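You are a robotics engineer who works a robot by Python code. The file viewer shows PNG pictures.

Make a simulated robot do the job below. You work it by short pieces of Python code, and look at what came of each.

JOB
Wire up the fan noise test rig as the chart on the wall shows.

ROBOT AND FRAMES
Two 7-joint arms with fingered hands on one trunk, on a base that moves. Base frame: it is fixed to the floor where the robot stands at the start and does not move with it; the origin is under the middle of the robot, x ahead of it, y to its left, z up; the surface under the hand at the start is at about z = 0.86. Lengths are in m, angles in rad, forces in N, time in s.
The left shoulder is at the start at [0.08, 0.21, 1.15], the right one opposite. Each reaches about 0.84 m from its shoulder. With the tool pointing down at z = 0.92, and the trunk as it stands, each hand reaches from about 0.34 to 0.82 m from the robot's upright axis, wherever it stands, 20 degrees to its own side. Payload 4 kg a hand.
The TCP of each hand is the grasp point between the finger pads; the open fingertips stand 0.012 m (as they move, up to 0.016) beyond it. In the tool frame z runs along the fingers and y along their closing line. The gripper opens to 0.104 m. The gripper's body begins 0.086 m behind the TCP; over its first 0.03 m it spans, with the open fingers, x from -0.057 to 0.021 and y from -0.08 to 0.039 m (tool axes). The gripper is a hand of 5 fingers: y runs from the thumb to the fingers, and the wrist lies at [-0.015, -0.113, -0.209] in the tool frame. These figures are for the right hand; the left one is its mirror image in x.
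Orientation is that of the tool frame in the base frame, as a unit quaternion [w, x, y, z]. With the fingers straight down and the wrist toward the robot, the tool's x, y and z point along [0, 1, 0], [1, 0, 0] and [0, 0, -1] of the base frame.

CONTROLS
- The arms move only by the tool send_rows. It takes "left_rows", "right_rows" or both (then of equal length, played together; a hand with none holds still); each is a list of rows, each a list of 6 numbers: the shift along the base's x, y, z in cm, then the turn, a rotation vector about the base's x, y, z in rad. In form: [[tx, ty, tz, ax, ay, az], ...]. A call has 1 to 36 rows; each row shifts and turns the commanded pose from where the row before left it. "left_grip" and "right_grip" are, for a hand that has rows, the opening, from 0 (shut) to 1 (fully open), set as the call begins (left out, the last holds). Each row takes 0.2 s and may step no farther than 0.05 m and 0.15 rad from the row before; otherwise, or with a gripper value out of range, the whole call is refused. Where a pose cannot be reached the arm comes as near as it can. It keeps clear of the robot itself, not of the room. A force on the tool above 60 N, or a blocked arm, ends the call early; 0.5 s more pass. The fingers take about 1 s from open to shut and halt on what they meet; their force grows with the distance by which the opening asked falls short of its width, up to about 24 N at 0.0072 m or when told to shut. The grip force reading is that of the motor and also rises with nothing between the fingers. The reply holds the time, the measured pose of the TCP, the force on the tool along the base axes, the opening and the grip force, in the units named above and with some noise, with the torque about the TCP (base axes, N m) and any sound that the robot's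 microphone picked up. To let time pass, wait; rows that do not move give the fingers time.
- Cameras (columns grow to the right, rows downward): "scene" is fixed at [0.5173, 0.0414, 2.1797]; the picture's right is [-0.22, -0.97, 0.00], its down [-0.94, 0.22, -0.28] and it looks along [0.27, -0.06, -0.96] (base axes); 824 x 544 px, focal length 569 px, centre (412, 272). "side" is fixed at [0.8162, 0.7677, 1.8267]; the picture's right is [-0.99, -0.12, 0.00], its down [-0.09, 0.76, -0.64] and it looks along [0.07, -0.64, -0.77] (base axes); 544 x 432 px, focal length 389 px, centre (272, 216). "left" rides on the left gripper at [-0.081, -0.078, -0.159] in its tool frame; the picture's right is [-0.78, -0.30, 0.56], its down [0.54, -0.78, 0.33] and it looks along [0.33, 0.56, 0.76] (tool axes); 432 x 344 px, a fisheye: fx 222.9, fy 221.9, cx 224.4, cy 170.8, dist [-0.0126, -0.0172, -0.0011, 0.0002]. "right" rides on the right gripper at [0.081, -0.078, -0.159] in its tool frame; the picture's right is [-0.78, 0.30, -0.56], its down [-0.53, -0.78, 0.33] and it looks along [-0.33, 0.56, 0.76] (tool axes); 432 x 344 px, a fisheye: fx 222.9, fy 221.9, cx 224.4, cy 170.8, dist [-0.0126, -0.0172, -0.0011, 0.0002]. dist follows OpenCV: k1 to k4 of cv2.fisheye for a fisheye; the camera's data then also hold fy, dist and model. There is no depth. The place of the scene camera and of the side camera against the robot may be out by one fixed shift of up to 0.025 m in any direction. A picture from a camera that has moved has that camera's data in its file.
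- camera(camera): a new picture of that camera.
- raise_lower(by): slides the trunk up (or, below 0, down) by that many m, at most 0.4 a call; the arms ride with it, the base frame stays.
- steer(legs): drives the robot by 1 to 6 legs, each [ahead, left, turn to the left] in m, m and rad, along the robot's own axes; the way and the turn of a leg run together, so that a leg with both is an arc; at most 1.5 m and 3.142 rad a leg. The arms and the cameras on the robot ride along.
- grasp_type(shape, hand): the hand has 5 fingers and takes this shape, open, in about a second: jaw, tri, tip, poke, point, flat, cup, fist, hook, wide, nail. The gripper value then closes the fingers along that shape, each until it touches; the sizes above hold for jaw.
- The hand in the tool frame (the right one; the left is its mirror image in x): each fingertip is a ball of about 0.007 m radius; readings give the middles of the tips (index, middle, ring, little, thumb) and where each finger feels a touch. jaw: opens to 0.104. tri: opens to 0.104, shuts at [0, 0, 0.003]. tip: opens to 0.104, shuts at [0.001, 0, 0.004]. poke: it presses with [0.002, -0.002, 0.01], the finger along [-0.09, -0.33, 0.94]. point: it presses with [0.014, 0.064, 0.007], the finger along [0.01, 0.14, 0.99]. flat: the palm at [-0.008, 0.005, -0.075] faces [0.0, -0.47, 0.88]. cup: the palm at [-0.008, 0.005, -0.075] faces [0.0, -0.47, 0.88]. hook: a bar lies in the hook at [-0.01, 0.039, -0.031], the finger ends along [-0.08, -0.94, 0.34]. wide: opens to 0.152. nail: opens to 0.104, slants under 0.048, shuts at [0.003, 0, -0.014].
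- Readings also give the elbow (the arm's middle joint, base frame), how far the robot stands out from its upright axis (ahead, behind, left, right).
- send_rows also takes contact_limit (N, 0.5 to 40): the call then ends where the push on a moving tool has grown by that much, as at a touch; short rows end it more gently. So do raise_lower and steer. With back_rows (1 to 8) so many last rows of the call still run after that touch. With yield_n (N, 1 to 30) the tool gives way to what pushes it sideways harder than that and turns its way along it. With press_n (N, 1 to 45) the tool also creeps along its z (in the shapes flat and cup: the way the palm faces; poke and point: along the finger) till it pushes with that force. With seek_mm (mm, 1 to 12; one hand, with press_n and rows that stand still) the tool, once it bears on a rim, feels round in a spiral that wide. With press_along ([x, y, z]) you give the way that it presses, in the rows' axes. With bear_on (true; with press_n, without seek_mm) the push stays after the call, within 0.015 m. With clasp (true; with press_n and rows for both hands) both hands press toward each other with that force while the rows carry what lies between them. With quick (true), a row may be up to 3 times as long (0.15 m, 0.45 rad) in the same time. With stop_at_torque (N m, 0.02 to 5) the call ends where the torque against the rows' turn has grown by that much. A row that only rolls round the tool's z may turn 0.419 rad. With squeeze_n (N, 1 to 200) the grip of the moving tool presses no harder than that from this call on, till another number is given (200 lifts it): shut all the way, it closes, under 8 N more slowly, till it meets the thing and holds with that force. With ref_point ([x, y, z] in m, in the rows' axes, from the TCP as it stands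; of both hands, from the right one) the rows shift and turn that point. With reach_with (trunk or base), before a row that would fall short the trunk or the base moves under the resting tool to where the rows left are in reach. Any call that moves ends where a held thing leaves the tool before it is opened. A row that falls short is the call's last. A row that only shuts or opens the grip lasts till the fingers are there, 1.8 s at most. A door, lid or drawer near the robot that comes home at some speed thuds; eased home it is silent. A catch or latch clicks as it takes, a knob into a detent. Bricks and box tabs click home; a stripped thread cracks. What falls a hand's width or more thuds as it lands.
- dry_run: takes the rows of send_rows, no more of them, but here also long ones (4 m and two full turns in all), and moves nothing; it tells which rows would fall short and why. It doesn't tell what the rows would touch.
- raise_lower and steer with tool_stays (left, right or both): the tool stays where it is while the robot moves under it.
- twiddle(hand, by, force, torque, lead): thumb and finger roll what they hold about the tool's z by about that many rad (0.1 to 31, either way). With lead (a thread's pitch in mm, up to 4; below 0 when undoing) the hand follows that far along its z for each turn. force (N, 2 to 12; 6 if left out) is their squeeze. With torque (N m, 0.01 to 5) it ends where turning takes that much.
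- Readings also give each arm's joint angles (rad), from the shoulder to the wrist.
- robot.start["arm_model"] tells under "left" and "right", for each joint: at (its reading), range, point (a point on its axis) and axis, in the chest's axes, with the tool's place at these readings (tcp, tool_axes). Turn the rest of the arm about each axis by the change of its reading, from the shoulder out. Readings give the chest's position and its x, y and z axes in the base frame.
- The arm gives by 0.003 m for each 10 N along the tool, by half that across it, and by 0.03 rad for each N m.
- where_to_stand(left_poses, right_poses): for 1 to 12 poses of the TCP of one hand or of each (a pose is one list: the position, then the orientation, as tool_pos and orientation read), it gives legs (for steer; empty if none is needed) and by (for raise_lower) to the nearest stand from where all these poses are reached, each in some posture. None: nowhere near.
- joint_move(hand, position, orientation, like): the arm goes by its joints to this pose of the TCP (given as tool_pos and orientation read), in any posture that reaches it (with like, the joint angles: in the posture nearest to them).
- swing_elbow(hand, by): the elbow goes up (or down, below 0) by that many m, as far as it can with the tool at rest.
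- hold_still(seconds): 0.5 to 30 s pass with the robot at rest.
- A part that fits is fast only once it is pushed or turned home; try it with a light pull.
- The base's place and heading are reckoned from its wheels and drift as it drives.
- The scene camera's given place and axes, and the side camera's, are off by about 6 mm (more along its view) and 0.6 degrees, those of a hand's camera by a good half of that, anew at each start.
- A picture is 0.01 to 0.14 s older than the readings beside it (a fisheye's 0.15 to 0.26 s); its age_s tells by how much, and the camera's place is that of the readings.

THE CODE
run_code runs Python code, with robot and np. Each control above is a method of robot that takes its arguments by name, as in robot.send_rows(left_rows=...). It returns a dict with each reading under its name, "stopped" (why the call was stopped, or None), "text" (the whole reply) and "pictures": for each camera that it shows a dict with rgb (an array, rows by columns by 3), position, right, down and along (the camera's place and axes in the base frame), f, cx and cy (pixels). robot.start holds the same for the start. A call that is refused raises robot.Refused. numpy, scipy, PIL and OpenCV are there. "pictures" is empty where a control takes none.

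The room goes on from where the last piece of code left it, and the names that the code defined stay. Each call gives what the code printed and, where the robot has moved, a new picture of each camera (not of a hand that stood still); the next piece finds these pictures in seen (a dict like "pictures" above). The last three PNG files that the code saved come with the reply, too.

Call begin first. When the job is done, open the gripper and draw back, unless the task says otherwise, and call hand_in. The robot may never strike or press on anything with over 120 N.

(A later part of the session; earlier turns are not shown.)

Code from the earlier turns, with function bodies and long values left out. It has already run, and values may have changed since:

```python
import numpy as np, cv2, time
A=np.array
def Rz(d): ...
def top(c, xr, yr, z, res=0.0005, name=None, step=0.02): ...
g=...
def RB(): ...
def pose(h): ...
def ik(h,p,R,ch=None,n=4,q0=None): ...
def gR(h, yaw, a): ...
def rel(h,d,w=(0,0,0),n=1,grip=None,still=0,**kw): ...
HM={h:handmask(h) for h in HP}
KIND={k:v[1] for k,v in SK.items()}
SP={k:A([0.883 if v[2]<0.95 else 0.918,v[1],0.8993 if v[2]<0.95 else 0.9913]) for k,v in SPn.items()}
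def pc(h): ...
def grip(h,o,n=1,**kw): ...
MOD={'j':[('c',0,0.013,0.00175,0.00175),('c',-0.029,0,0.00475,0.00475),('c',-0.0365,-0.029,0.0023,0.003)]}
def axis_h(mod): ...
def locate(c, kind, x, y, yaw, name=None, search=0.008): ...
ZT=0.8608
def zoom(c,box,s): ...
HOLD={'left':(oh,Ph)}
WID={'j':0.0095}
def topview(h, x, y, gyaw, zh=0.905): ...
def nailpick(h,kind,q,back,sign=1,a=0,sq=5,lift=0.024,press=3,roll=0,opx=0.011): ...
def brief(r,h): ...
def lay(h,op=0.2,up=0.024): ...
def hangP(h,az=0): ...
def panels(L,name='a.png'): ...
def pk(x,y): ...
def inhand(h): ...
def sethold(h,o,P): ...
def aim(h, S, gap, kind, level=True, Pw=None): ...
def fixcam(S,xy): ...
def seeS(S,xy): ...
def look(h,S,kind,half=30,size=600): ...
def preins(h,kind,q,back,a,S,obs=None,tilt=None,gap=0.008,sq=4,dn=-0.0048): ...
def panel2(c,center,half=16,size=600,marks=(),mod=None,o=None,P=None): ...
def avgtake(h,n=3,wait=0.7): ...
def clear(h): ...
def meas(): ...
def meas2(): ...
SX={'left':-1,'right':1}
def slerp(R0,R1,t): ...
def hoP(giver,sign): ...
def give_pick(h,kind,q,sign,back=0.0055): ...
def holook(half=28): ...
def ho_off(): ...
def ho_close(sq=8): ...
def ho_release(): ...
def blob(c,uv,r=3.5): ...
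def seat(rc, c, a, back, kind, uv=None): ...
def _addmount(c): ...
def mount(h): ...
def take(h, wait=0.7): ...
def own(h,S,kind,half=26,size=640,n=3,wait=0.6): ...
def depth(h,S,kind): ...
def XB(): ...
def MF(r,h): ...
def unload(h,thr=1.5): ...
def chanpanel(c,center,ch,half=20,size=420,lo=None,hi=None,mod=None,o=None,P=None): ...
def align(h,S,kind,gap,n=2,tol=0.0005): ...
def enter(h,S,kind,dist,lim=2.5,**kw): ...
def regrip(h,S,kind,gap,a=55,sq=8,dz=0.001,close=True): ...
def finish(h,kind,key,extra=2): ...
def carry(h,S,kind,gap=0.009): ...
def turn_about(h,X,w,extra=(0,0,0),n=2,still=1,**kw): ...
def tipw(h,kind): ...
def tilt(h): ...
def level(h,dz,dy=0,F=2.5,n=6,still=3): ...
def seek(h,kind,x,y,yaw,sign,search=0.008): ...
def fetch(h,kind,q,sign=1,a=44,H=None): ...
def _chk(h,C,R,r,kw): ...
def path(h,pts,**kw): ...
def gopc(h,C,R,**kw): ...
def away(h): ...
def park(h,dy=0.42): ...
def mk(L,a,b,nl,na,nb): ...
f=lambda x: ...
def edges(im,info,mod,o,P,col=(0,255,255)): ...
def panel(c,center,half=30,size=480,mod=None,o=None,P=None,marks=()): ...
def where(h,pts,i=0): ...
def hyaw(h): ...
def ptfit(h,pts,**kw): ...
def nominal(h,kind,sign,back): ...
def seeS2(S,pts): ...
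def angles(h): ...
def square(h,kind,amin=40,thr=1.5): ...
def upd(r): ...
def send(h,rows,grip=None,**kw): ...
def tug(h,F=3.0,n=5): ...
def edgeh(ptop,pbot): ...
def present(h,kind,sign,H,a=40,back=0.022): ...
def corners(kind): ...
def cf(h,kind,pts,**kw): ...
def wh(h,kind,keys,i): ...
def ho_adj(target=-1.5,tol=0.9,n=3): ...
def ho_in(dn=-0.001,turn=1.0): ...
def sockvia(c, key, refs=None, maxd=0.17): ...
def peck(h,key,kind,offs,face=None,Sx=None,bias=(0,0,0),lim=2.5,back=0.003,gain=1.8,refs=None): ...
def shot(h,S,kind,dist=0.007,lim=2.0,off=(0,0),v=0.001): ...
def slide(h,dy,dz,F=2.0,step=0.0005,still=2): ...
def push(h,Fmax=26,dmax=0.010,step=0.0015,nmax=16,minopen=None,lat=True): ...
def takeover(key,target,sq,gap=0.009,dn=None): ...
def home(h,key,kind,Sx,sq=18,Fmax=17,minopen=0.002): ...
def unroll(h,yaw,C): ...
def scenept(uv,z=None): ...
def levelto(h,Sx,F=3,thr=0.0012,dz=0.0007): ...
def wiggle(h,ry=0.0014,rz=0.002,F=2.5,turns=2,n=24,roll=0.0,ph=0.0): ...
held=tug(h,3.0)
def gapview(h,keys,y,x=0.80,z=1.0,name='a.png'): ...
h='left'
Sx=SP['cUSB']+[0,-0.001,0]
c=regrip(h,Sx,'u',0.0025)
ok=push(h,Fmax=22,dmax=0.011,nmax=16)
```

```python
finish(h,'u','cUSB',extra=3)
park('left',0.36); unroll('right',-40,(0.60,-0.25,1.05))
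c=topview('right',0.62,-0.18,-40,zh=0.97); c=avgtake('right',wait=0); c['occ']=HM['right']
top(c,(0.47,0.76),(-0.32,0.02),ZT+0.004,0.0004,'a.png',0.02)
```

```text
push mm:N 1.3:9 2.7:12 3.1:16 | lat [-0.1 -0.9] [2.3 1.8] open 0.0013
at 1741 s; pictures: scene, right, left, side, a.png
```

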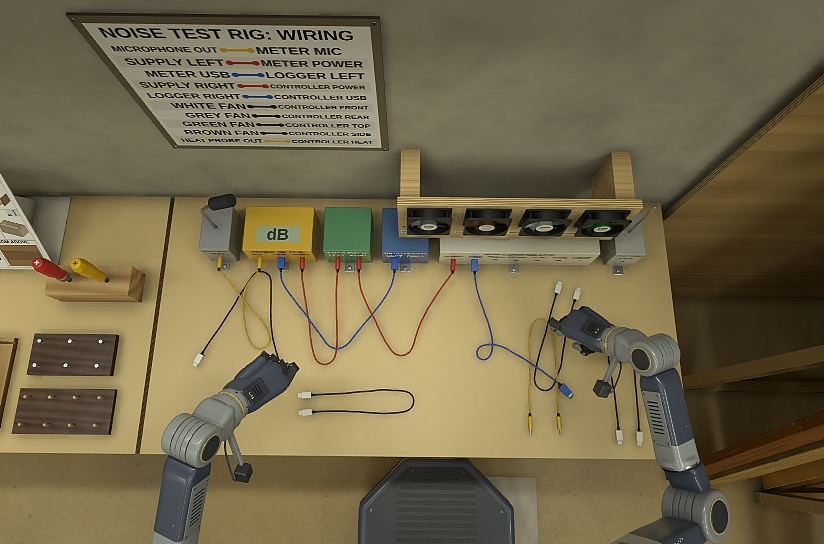

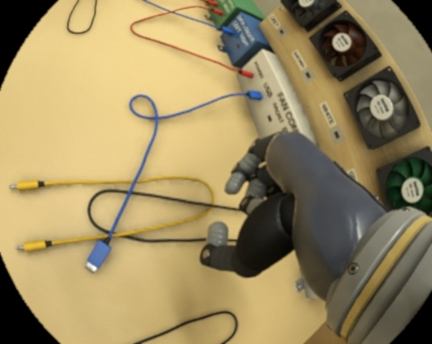

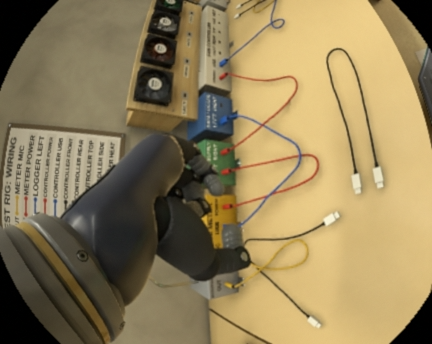

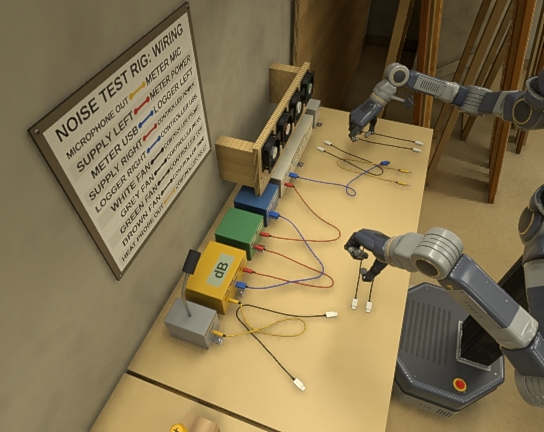

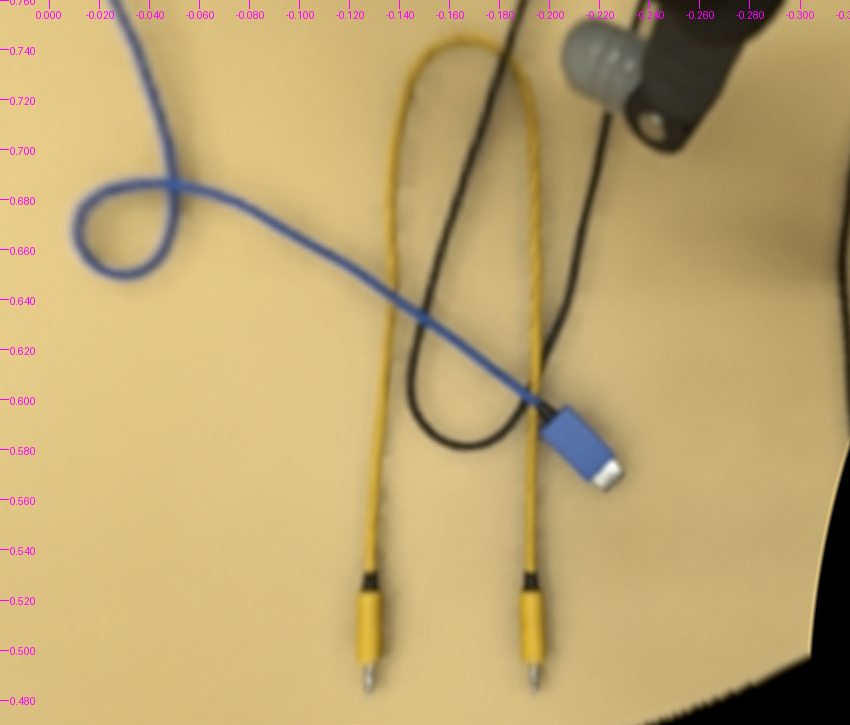

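```python
path('right',[((0.62,-0.30,1.08),gR('right',-30,15)),((0.55,-0.42,1.14),gR('right',-30,25))],step=0.035)
print(ik('left',A([0.577,-0.2155,0.87]),gR('left',43,0)))
path('left',[((0.60,0.1,1.05),gR('left',43,5))],step=0.04)
q=seek('left','u',0.573,-0.219,-137,1,search=0.004)
fetch('left','u',q,a=42,H=(0.69,0.02,1.03))
wh('left','u',['r-t','r+t','f-t','f+t','r-b','blob'],0); wh('left','u',['f+t','r+t','f-b','n+m'],1)
```

```text
(np.float64(0.7370945241691549), array([-1.1304,  0.7581,  0.3095,  1.1067, -0.2354, -1.1906,  0.0273]))
plug front [ 0.573  -0.2196] yaw -138.8 cost 404
  tipz 0.8675 0.8688 open 0.0266 gf 0.0 F [1.  1.3 4.1] touch i[-5.7 16.4 -5.6]
  tipz 0.8665 0.8686 open 0.0101 gf 5.2 F [-0.9 -0.1  3.1] touch i[-1.1  8.5 -9.7] t[ -3.7  -8.6 -14.1]
  tipz 0.8877 0.8898 open 0.0098 gf 5.1 F [-0.4 -0.7 -0.8] touch i[ -2.3   7.2 -11.2] t[ -3.7  -8.5 -13.7]
low elbow [0.4091 0.3566 0.9801]
  tipz 1.0202 1.0410 open 0.0093 gf 8.0 F [0.3 0.2 0.5] touch i[ -0.5   6.9 -11.2] t[ -2.   -8.9 -11.5]
low elbow [ 0.2991 -0.2858  0.9525]
low elbow [ 0.29   -0.2457  0.9312]
0 {'r-t': (240, 288), 'r+t': (305, 141), 'f-t': (341, 433), 'f+t': (396, 297), 'r-b': (159, 272), 'blob': (226, 197)}
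1 {'f+t': (1039, 300), 'r+t': (786, 442), 'f-b': (926, 121), 'n+m': (1097, 220)}
at 1775 s; pictures: scene, right, left, side, b.png, a.png
```

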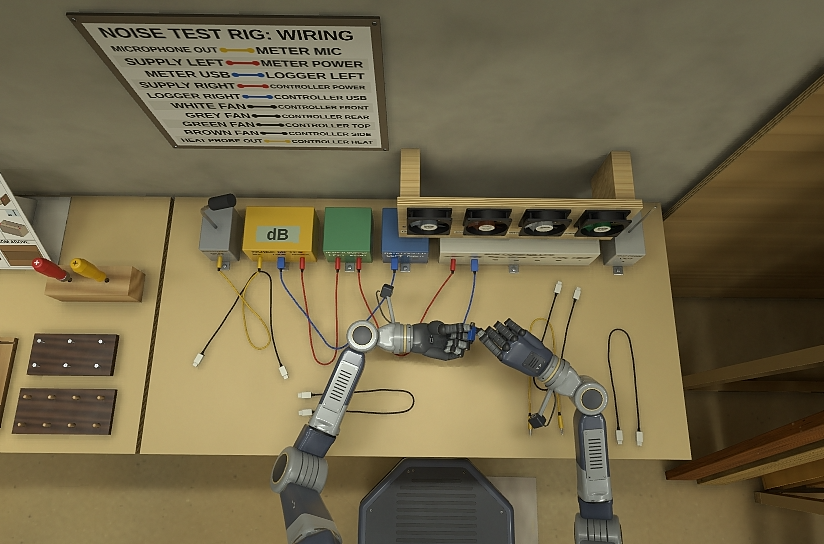

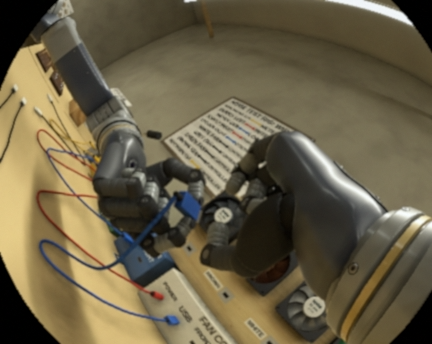

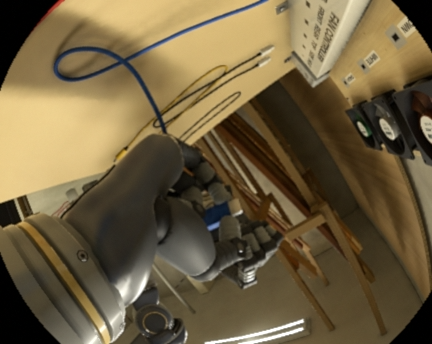

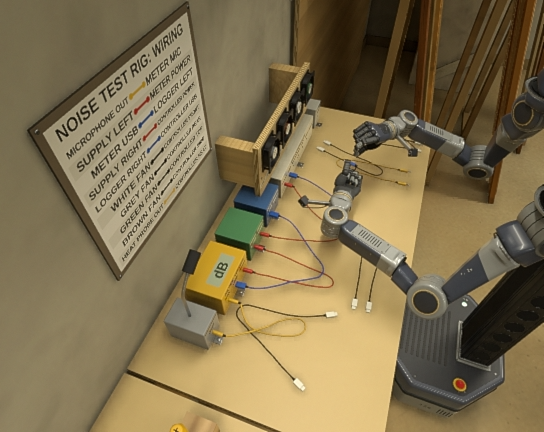

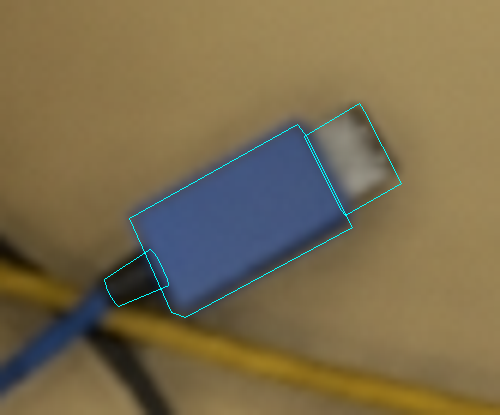

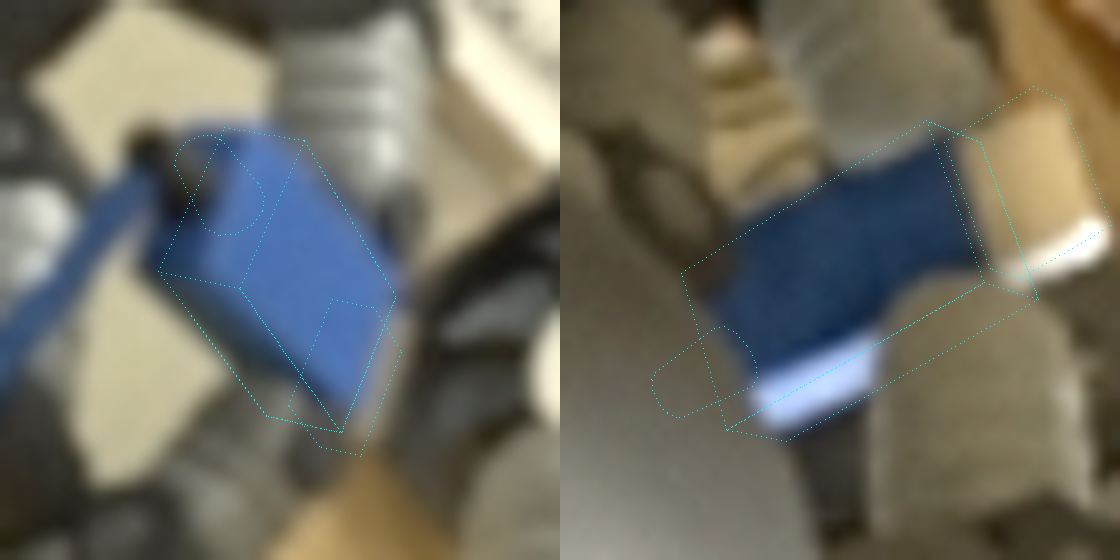

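```python
cf('left','u',[('r-t',(208,272)),('r+t',(272,125)),('f-t',(352,422)),('f+t',(408,285)),('r-b',(135,262)),('blob',(183,182)),('r+t',(778,430)),('f-b',(935,130)),('n+m',(1105,235))],sa=(12,8))
h='right'; S=SP['lR']; co=takeover('lR',-0.3,16,gap=0.008); wh(h,'u',['r-t','r+t','f-t','f+t','r-b','blob','n-t'],0)
```

```text
pt fit shift [-0.   0.8 -0.1] pitch,yaw,roll [-8.1  0.4  1. ] res px [-0.2  0.2  0.2  0.3 -0.6  0.2 -0.5  0.3 -0.2  0.1  1.3  0.4 -1.6  1.5  0.4 -0.2  0.6  0. ]
low elbow [ 0.2595 -0.2065  0.9145]
low elbow [ 0.262  -0.2067  0.9162]
seat [-1.9 -0.3] [223.3 204.5] [-0.8 -1.3 -1. ] [ 0.6  0.7 -0.1]
  tipz 1.0373 1.0197 open 0.0084 gf 16.0 F [ 0.3 -2.1  0.3] touch i[  6.2   7.2 -12.1] t[  2.9  -9.1 -12.9]
  tipz 1.0205 1.0413 open 0.0091 gf 7.4 F [-1.5  1.8  1.5] touch i[ -2.7   7.1 -12.3] t[ -2.7  -8.1 -12.3]
  tipz 1.0389 1.0197 open 0.0084 gf 15.6 F [0.  0.2 0.2] touch i[  7.3   6.2 -11.8] t[  5.8  -8.8 -13.6]
low elbow [0.3108 0.4086 0.9589]
tip-socket mm [-7.4  1.9 -0.5]
  tipz 0.8984 0.8997 open 0.0082 gf 16.0 F [ 0.2 -0.7  0.8] touch i[  2.2   6.6 -12.9] t[  3.9  -9.  -15.4]
0 {'r-t': (295, 299), 'r+t': (364, 100), 'f-t': (371, 476), 'f+t': (430, 295), 'r-b': (177, 277), 'blob': (267, 176), 'n-t': (377, 502)}
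at 1790 s; pictures: scene, right, left, side, a.png
```

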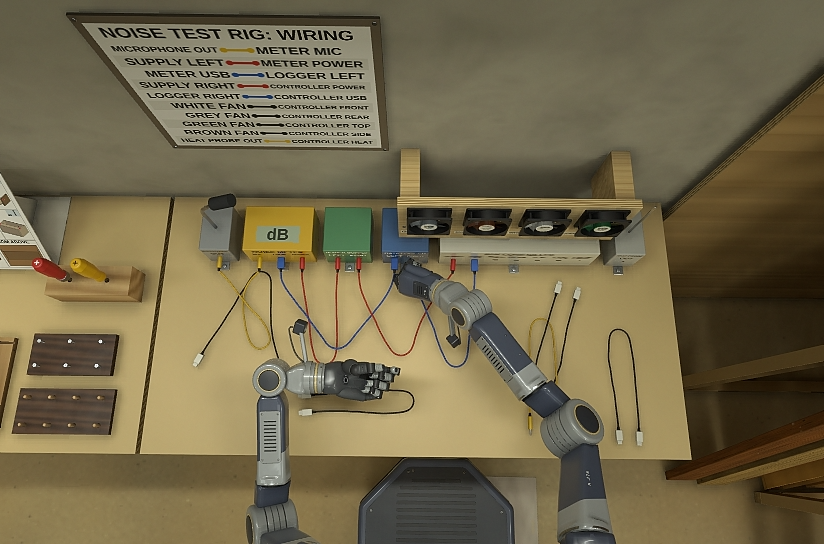

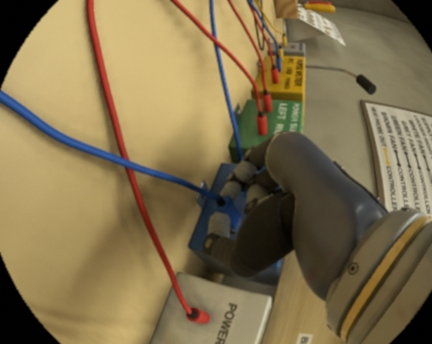

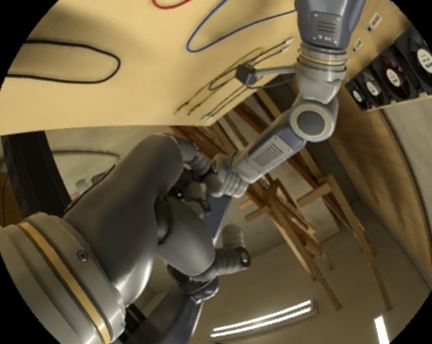

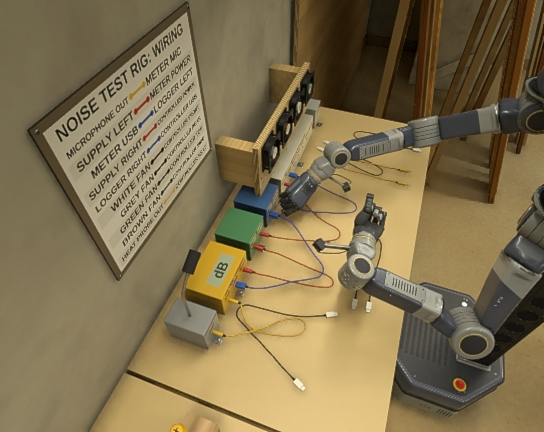

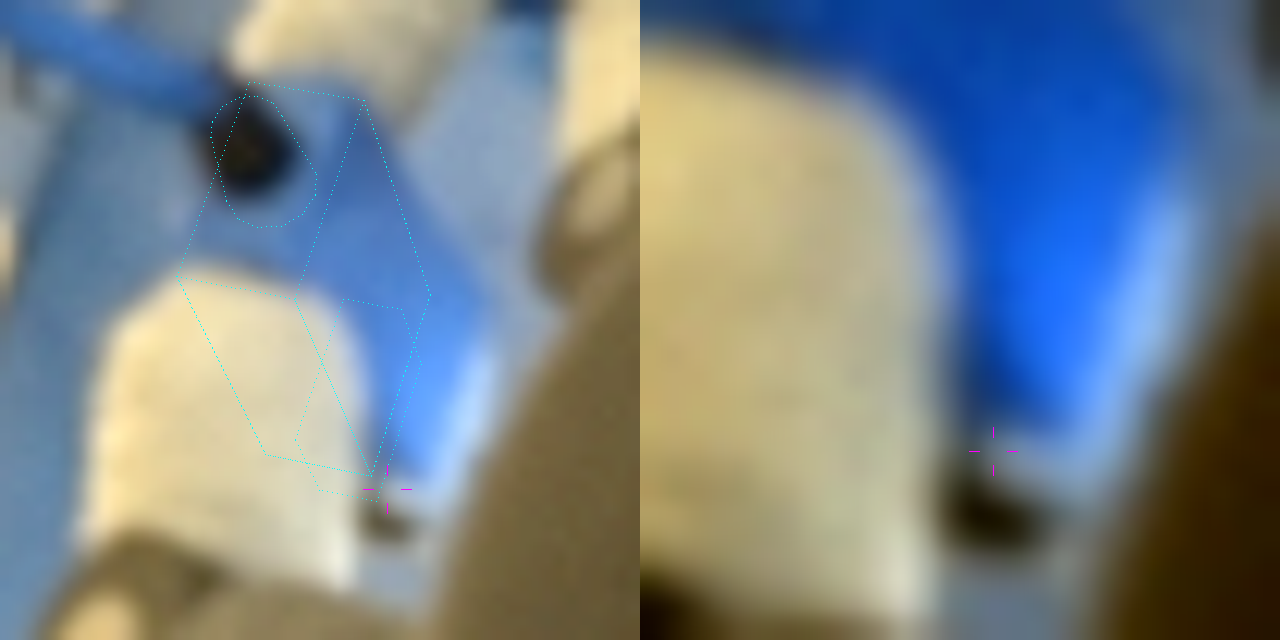

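```python
Sx=seeS2(S,[((-0.00625,0.0025),(413,548)),((-0.00625,-0.0025),(353,537))])
cf(h,'u',[('r-t',(290,280)),('r+t',(358,85)),('f-t',(428,485)),('f+t',(490,300)),('n-t',(445,518)),('blob',(248,155))],sr=3,sp=(0.001,0.0015,0.0015),sa=(15,6))
square(h,'u',amin=35)
d=depth(h,Sx,'u')/1e3; rel(h,[-d[0]-0.006,-d[1],-d[2]],n=2)
co=own(h,Sx,'u'); print(angles(h),tilt(h)); wh(h,'u',['r-t','r+t','f-t','f+t','r-b','blob','n-t'],0)
```

```text
socket seen off by [[0.0, 1.9, 0.9], [0.0, 1.8, 1.1]]
pt fit shift [-0.4  0.5  0.4] pitch,yaw,roll [-10.9  -2.4   0.3] res px [-0.5 -0.2 -0.1 -0.1 -0.2 -0.3 -0.4  0.1  0.4  0.   0.8  0.5]
pitch up,yaw,roll [11.1 -2.9  0.4] tilt 42.2
tip-socket mm [-7.3 -0.  -1. ]
[3.9 0.2 0. ] 34.94963876273152
0 {'r-t': (247, 277), 'r+t': (319, 84), 'f-t': (388, 482), 'f+t': (448, 302), 'r-b': (136, 267), 'blob': (220, 162), 'n-t': (413, 518)}
at 1793 s; pictures: scene, right, side, a.png
```

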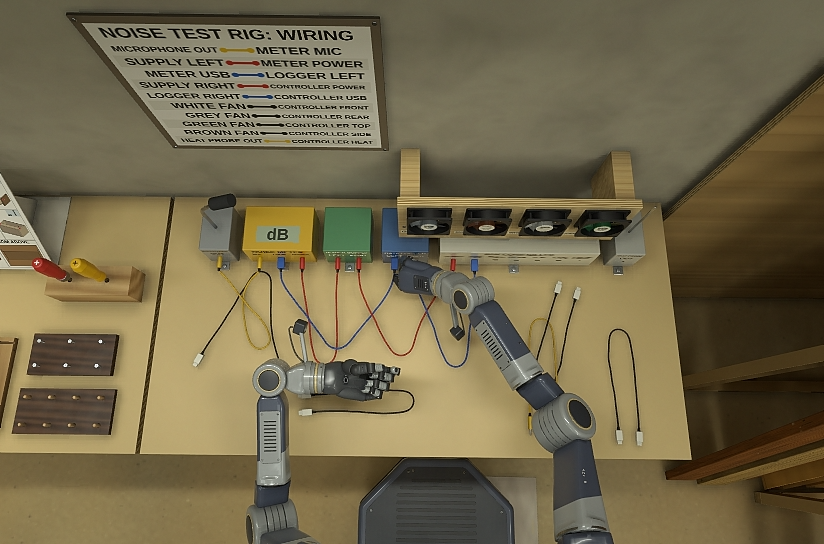

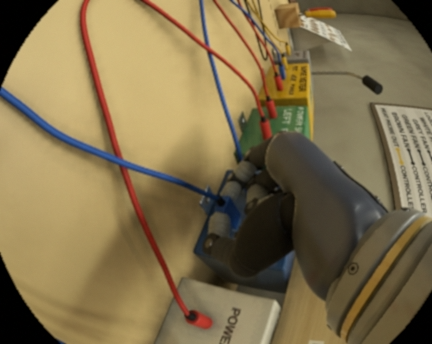

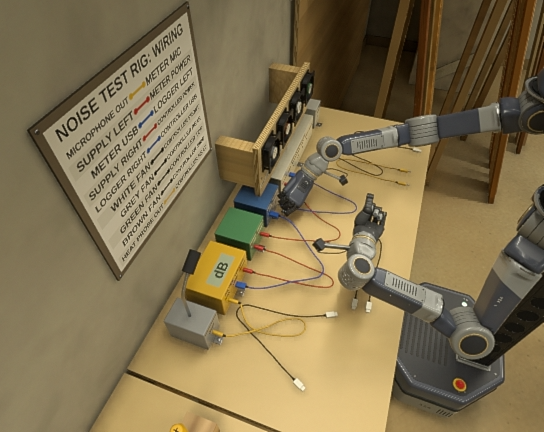

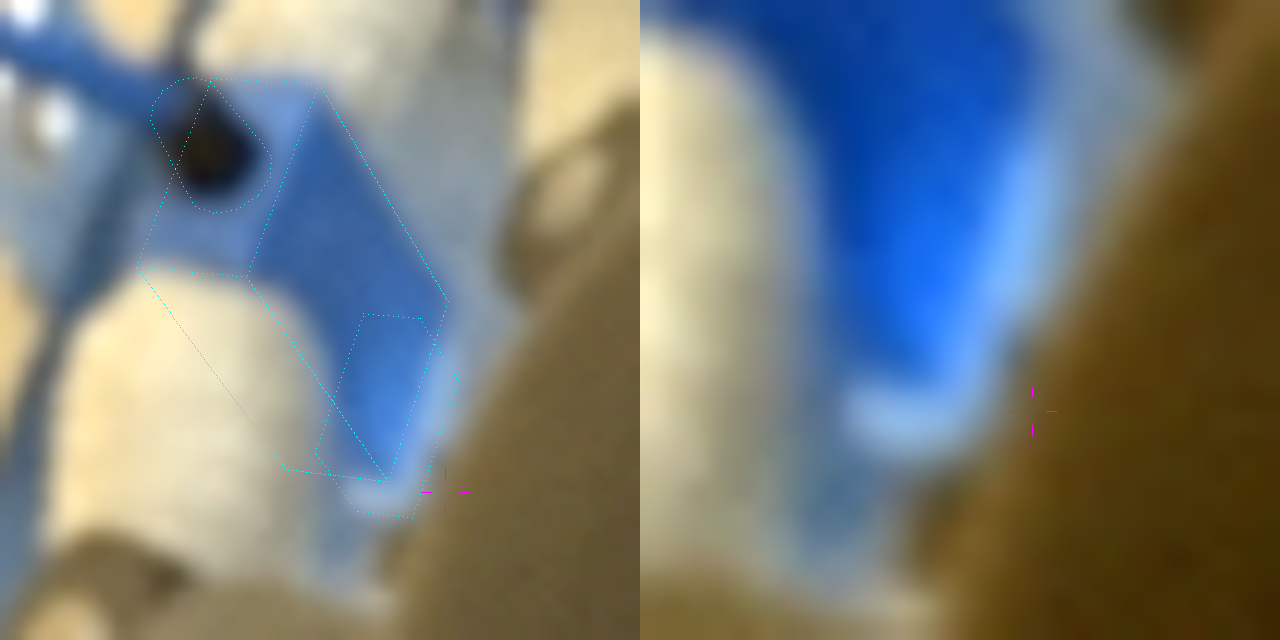

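```python
Sx=seeS2(S,[((-0.00625,-0.0025),(371,574))])
r=shot(h,Sx,'u'); brief(r,h)
co=own(h,Sx,'u')
```

```text
socket seen off by [[0.0, 0.4, -0.2]]
offset [-7.3  1.5  0.1]
depth [ 4.   0.6 -0.1] F [-0.2 -0.4 -0.3] touch pinch [-26.2   2.   -1.6]
  tipz 0.8961 0.8979 open 0.0081 gf 15.2 F [1.1 0.2 0.6] touch i[  3.5   7.1 -12.5] t[  3.   -8.8 -15.8]
tip-socket mm [ 4.   0.6 -0.2]
at 1797 s; pictures: scene, right, side, a.png
```

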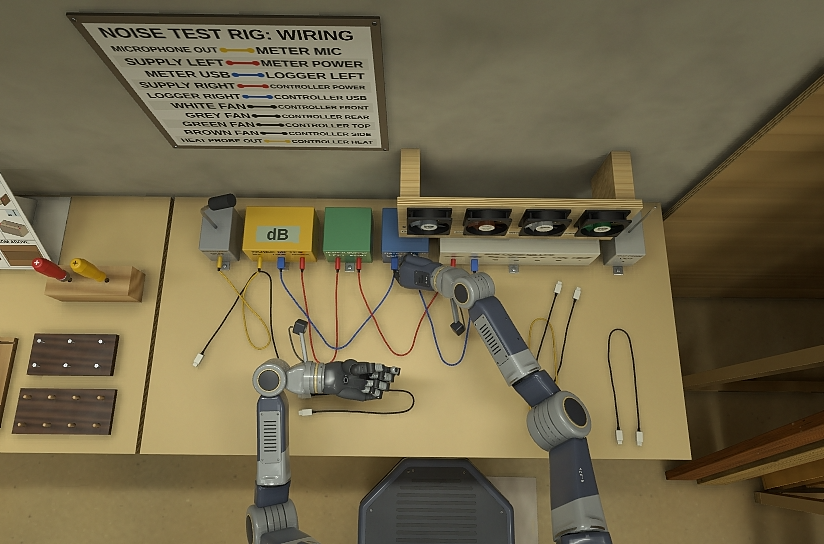

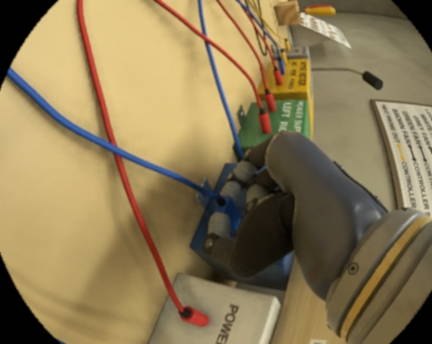

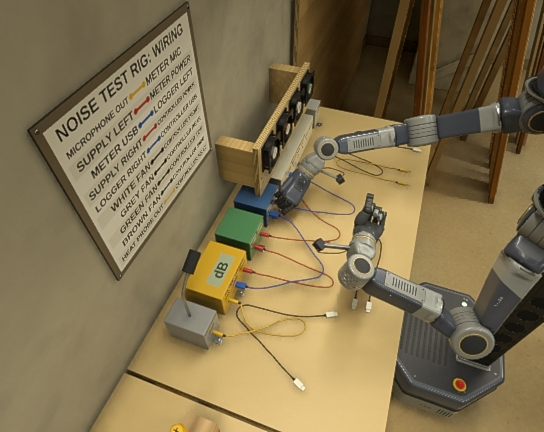

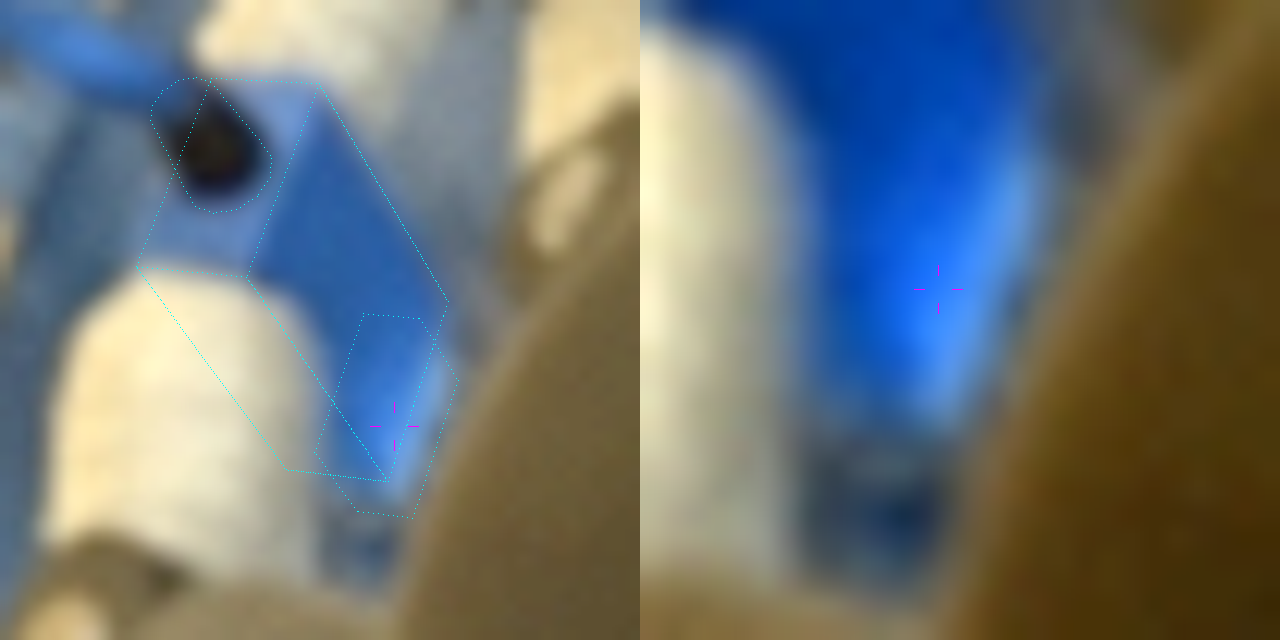

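```python
def tiltto(h,a,F=2.5):
    w=np.radians(a-tilt(h)); n=max(1,int(abs(w)/0.04)+1); ref=[float(x) for x in RB()@(pc(h)-pose(h)[0])]
    rel(h,[0,0,0],[0,-w,0],n=n,still=2,press_n=F,press_along=XB(),ref_point=ref)
o,P=inhand(h); v=P.T@(pc(h)-o); tgt=Sx+[0,v[1],v[2]+0.0007]
slide(h,0,0.002,F=2.5,step=0.001); tiltto(h,47); d=tgt-pc(h); print(d*1e3)
if np.hypot(d[1],d[2])>0.0012: slide(h,np.clip(d[1],-0.002,0.002),d[2],F=2.5,step=0.001)
ok=home(h,'lR','u',Sx,sq=20,Fmax=15,minopen=0.004)
if not ok: co=own(h,Sx,'u')
```

```text
slide moved [-0.6  0.5  2.2] F [-1.9  0.3  0.3] None
[26.7388 -0.8583  3.3558]
slide moved [-0.9  0.4  4.9] F [-4.7  0.8 -0.3] None
   >> heard: snap
push mm:N 0.3:6 0.9:8 1.3:10 2.1:11 4.6:13 5.0:14 6.9:14 7.8:13 | lat [-0.  -2.2] [-0.3 -0.9] open 0.0080 
home True [-19.8   2.7   0.5]
push mm:N 2.3:16 | lat [-1.4 -0. ] [-0.9 -0.9] open 0.0087
at 1818 s; pictures: scene, right, side
```

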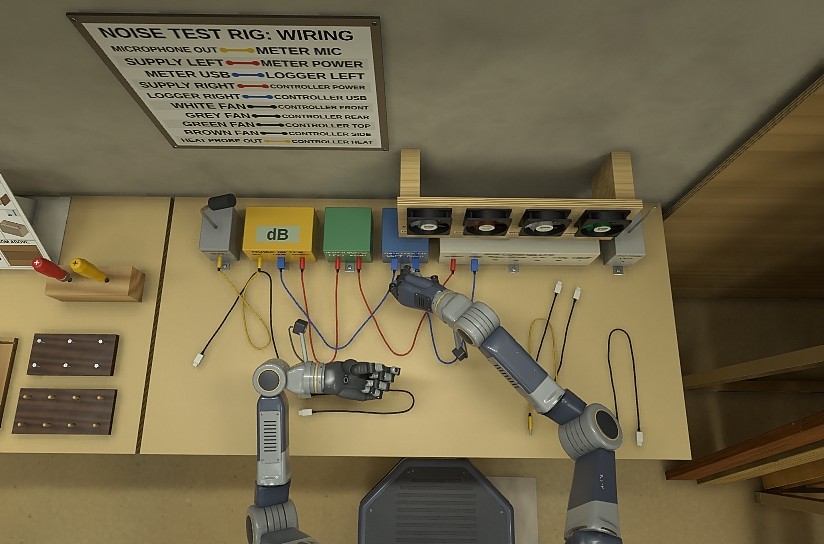

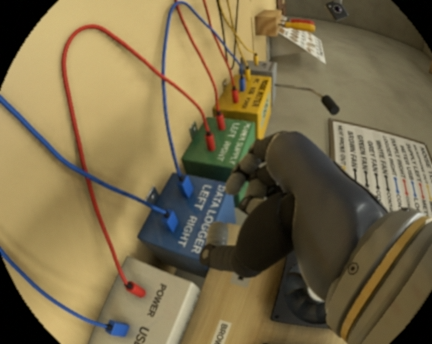

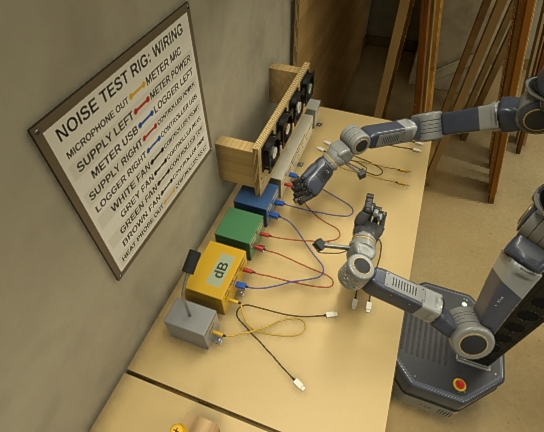

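```python
park('right',0.42); unroll('left',90,(0.55,0.36,1.02))
def restage(h,kind,q,sign,pts,back=None,op=None):
    back=-MOD[kind][1][1]/2 if back is None else back
    nailpick(h,kind,q,back,sign=sign,lift=0.02,opx=0.010); grip(h,0,2,squeeze_n=9)
    path(h,[((x,y,z),gR(h,yw,0)) for x,y,z,yw in pts],step=0.018); brief(g.st,h)
    lay(h,op=(WID[kind]+0.011)/0.104)
q=seek('left','f',0.526,0.388,95,-1,search=0.004)
restage('left','f',q,-1,[(0.54,0.33,0.95,85),(0.60,0.10,0.96,40),(0.66,-0.04,0.92,10),(0.735,-0.055,0.885,5)])
gopc('left',(0.70,0.0,0.98),gR('left',20,5)); park('left',0.36)
c=topview('right',0.72,-0.055,-10,zh=0.93); c['occ']=HM['right']; g.c=c
top(c,(0.60,0.82),(-0.20,0.08),ZT+0.004,0.0004,'a.png',0.02)
q=locate(c,'f',0.745,-0.054,0,'b.png',search=0.008)
```

```text
plug front [0.5262 0.3866] yaw 94.6 cost 206
  tipz 0.8733 0.8737 open 0.0240 gf 0.2 F [-0.6  1.1  1.4] touch i[ -1.5  32.1 -10.2]
  tipz 0.8724 0.8745 open 0.0093 gf 4.7 F [-2.1  0.4  2.7] touch i[ 0.1  6.7 -8.3] t[ 0.1 -7.5 -7.2]
  tipz 0.8909 0.8930 open 0.0083 gf 5.0 F [-0.1 -0.5 -1.1] touch i[ 1.1  4.  -7.8] t[ 1.3 -8.3 -7.8]
  tipz 0.8848 0.8873 open 0.0065 gf 8.9 F [-0.5  0.7 -0.1] touch i[ 0.1  4.3 -6.5] t[ 0.2 -9.7 -6.5]
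lay at [ 0.7332 -0.0558  0.8745] True
plug front [ 0.7427 -0.0588] yaw 6.9 cost 201
at 1864 s; pictures: scene, right, left, side, a.png, b.png
```

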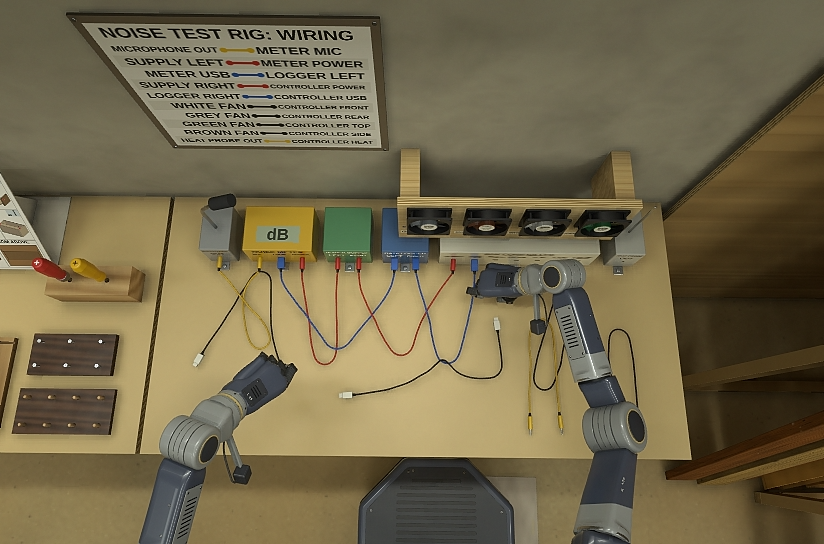

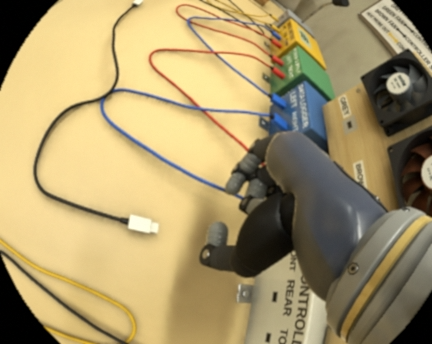

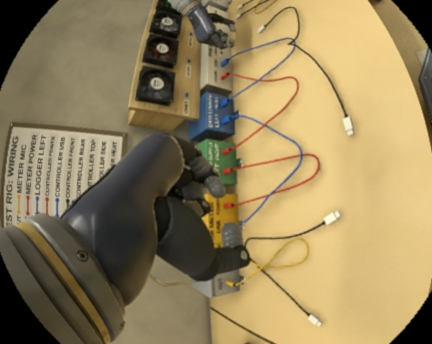

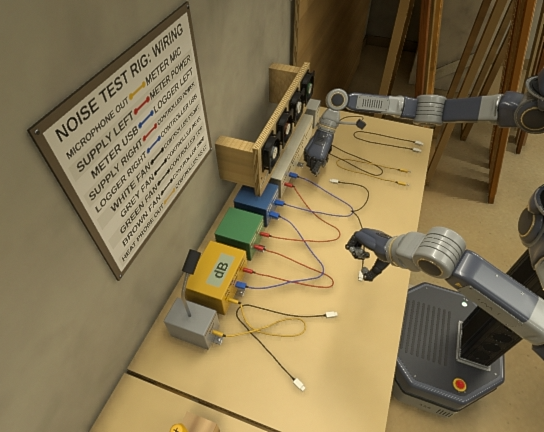

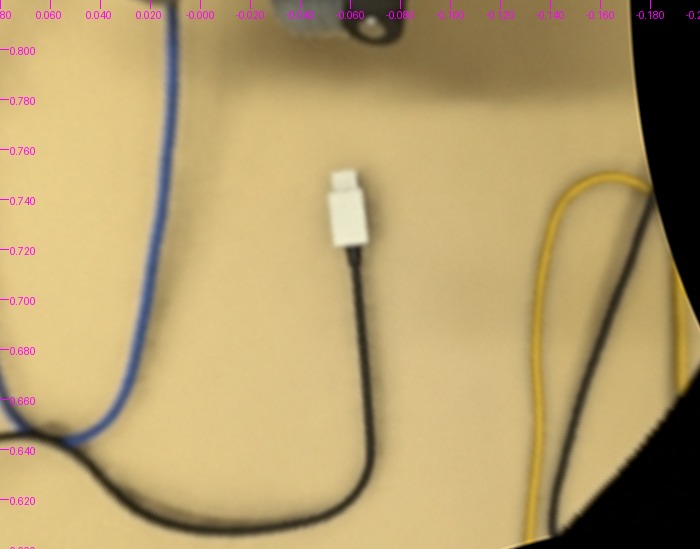

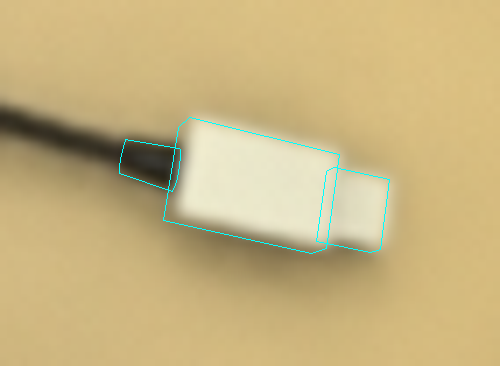

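```python
def tpick(h,kind,q,back,a,sq=6,sq2=14,lift=0.02):
    p=Rz(q[2])@A([1.,0,0]); C=A([q[0],q[1],ZT+0.0075])-back*p
    gopc(h,C+[0,0,0.05],gR(h,q[2],a),grip=(WID[kind]+0.011)/0.104,step=0.025)
    nailpick(h,kind,q,back,sign=-1,a=a,sq=sq,lift=0,press=2.5)
    o=A([q[0],q[1],ZT+axis_h(MOD[kind])]); P=Rz(q[2]); sethold(h,o,P); oo,PP=HOLD[h]; oo[1]-=(oo-back*PP[:,0])[1]+0.002
    print('axis from pinch',(P.T@(inhand(h)[0]-pc(h))*1e3).round(1))
    r=rel(h,[0,0,lift],n=4); brief(r,h); r=grip(h,0,2,squeeze_n=sq2); brief(r,h)
h='right'; tpick(h,'f',q,0.0172,44)
c=avgtake(h); o,P=inhand(h); panels([panel(c,o-0.008*P[:,0],26,640,MOD['f'],o,P),panel2(c,o,14,640)]); wh(h,'f',['r-t','r+t','f-t','f+t','r-b','blob','n-t'],0)
```

```text
low elbow [ 0.3556 -0.2999  0.9739]
low elbow [ 0.3466 -0.2946  0.9717]
low elbow [ 0.3442 -0.2858  0.9662]
  tipz 0.8679 0.8693 open 0.0249 gf 0.1 F [ 1.2 -0.4  2.8] touch i[ 5.4 16.1 -6. ]
  tipz 0.8672 0.8685 open 0.0098 gf 5.8 F [-0.6  1.   2.3] touch i[  3.5   5.5 -10.2] t[  3.1  -8.3 -14.4]
axis from pinch [16.9 -2.  -3.9]
  tipz 0.8861 0.8872 open 0.0098 gf 2.9 F [ 0.6 -0.6 -0.5] touch i[  2.9   6.3 -14. ] t[  2.9  -8.4 -15. ]
  tipz 0.8863 0.8874 open 0.0093 gf 6.5 F [ 0.7 -0.7  0.1] touch i[  2.5   6.  -10.6] t[  1.2  -7.2 -12.8]
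0 {'r-t': (311, 334), 'r+t': (372, 161), 'f-t': (366, 476), 'f+t': (420, 315), 'r-b': (193, 310), 'blob': (279, 223), 'n-t': (368, 498)}
at 1877 s; pictures: scene, right, side, a.png
```

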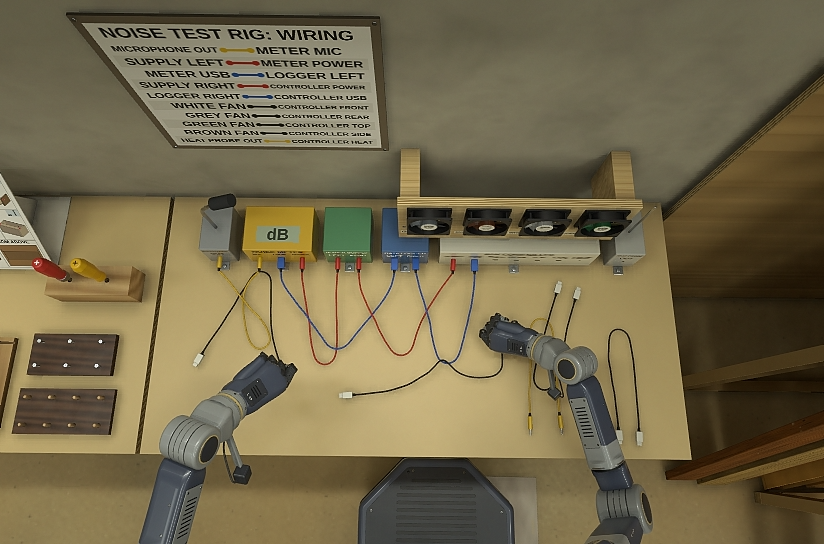

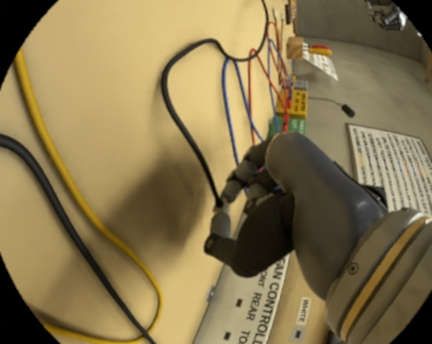

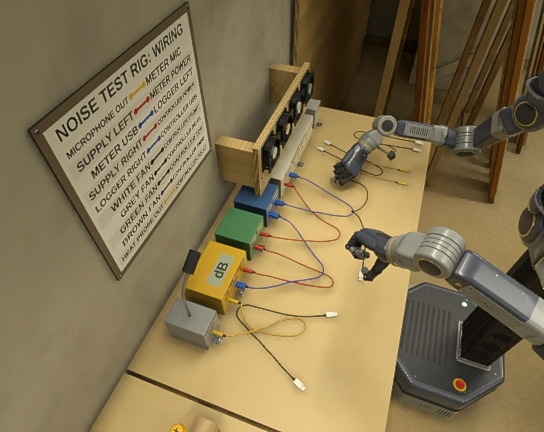

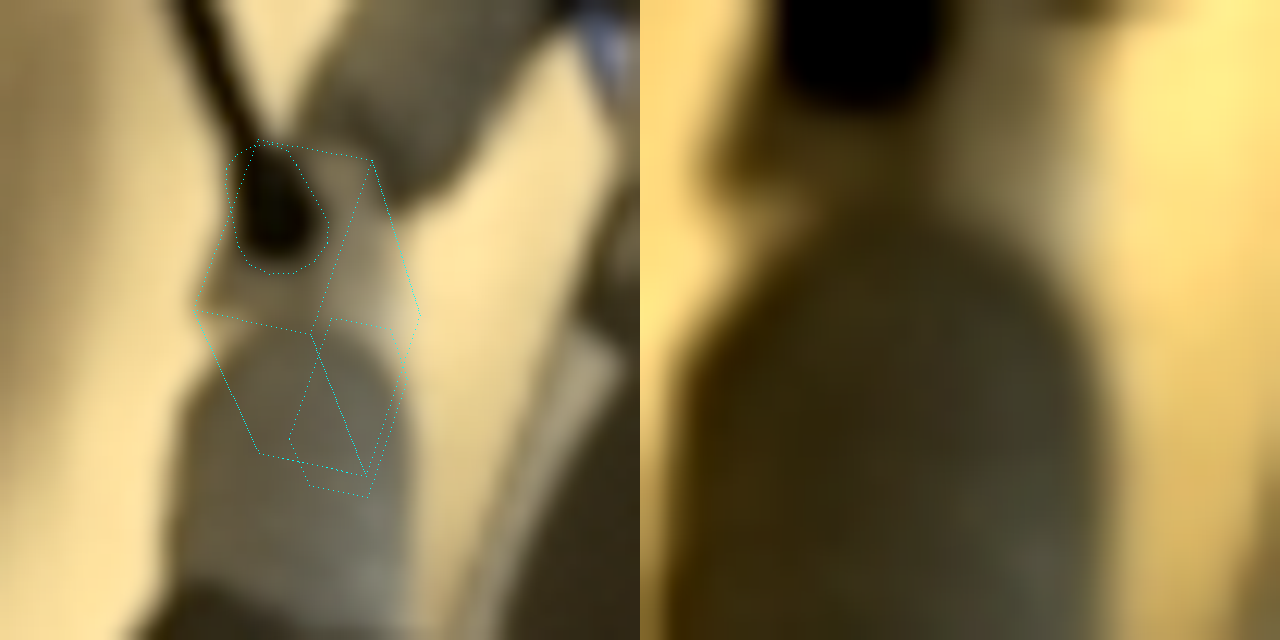

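```python
def carry2(h,S,kind,gap=0.008):
    Ct,Rt=aim(h,S,gap,kind); R0=pose(h)[1]
    path(h,[(Ct+[-0.04,0,0.003],Rt),(Ct,Rt)],step=0.014,astep=0.08); co=own(h,S,kind,n=4); brief(g.st,h); return co
S=SP['cFRONT']; co=carry2(h,S,'f'); wh(h,'f',['r-t','r+t','f-t','f+t','r-b','blob','n-t'],0)
S1=sockvia(co,'cFRONT'); print((S1-S)*1e3)
```

```text
tip-socket mm [-8.  -0.3  1.1]
  tipz 0.9029 0.9039 open 0.0093 gf 6.2 F [ 0.2 -1.2  0.3] touch i[  2.1   6.2 -11.4] t[  2.3  -8.7 -13.3]
0 {'r-t': (310, 334), 'r+t': (372, 160), 'f-t': (366, 476), 'f+t': (420, 315), 'r-b': (193, 310), 'blob': (279, 223), 'n-t': (368, 498)}
[0.     0.2462 0.5225]
at 1880 s; pictures: scene, right, side, a.png
```

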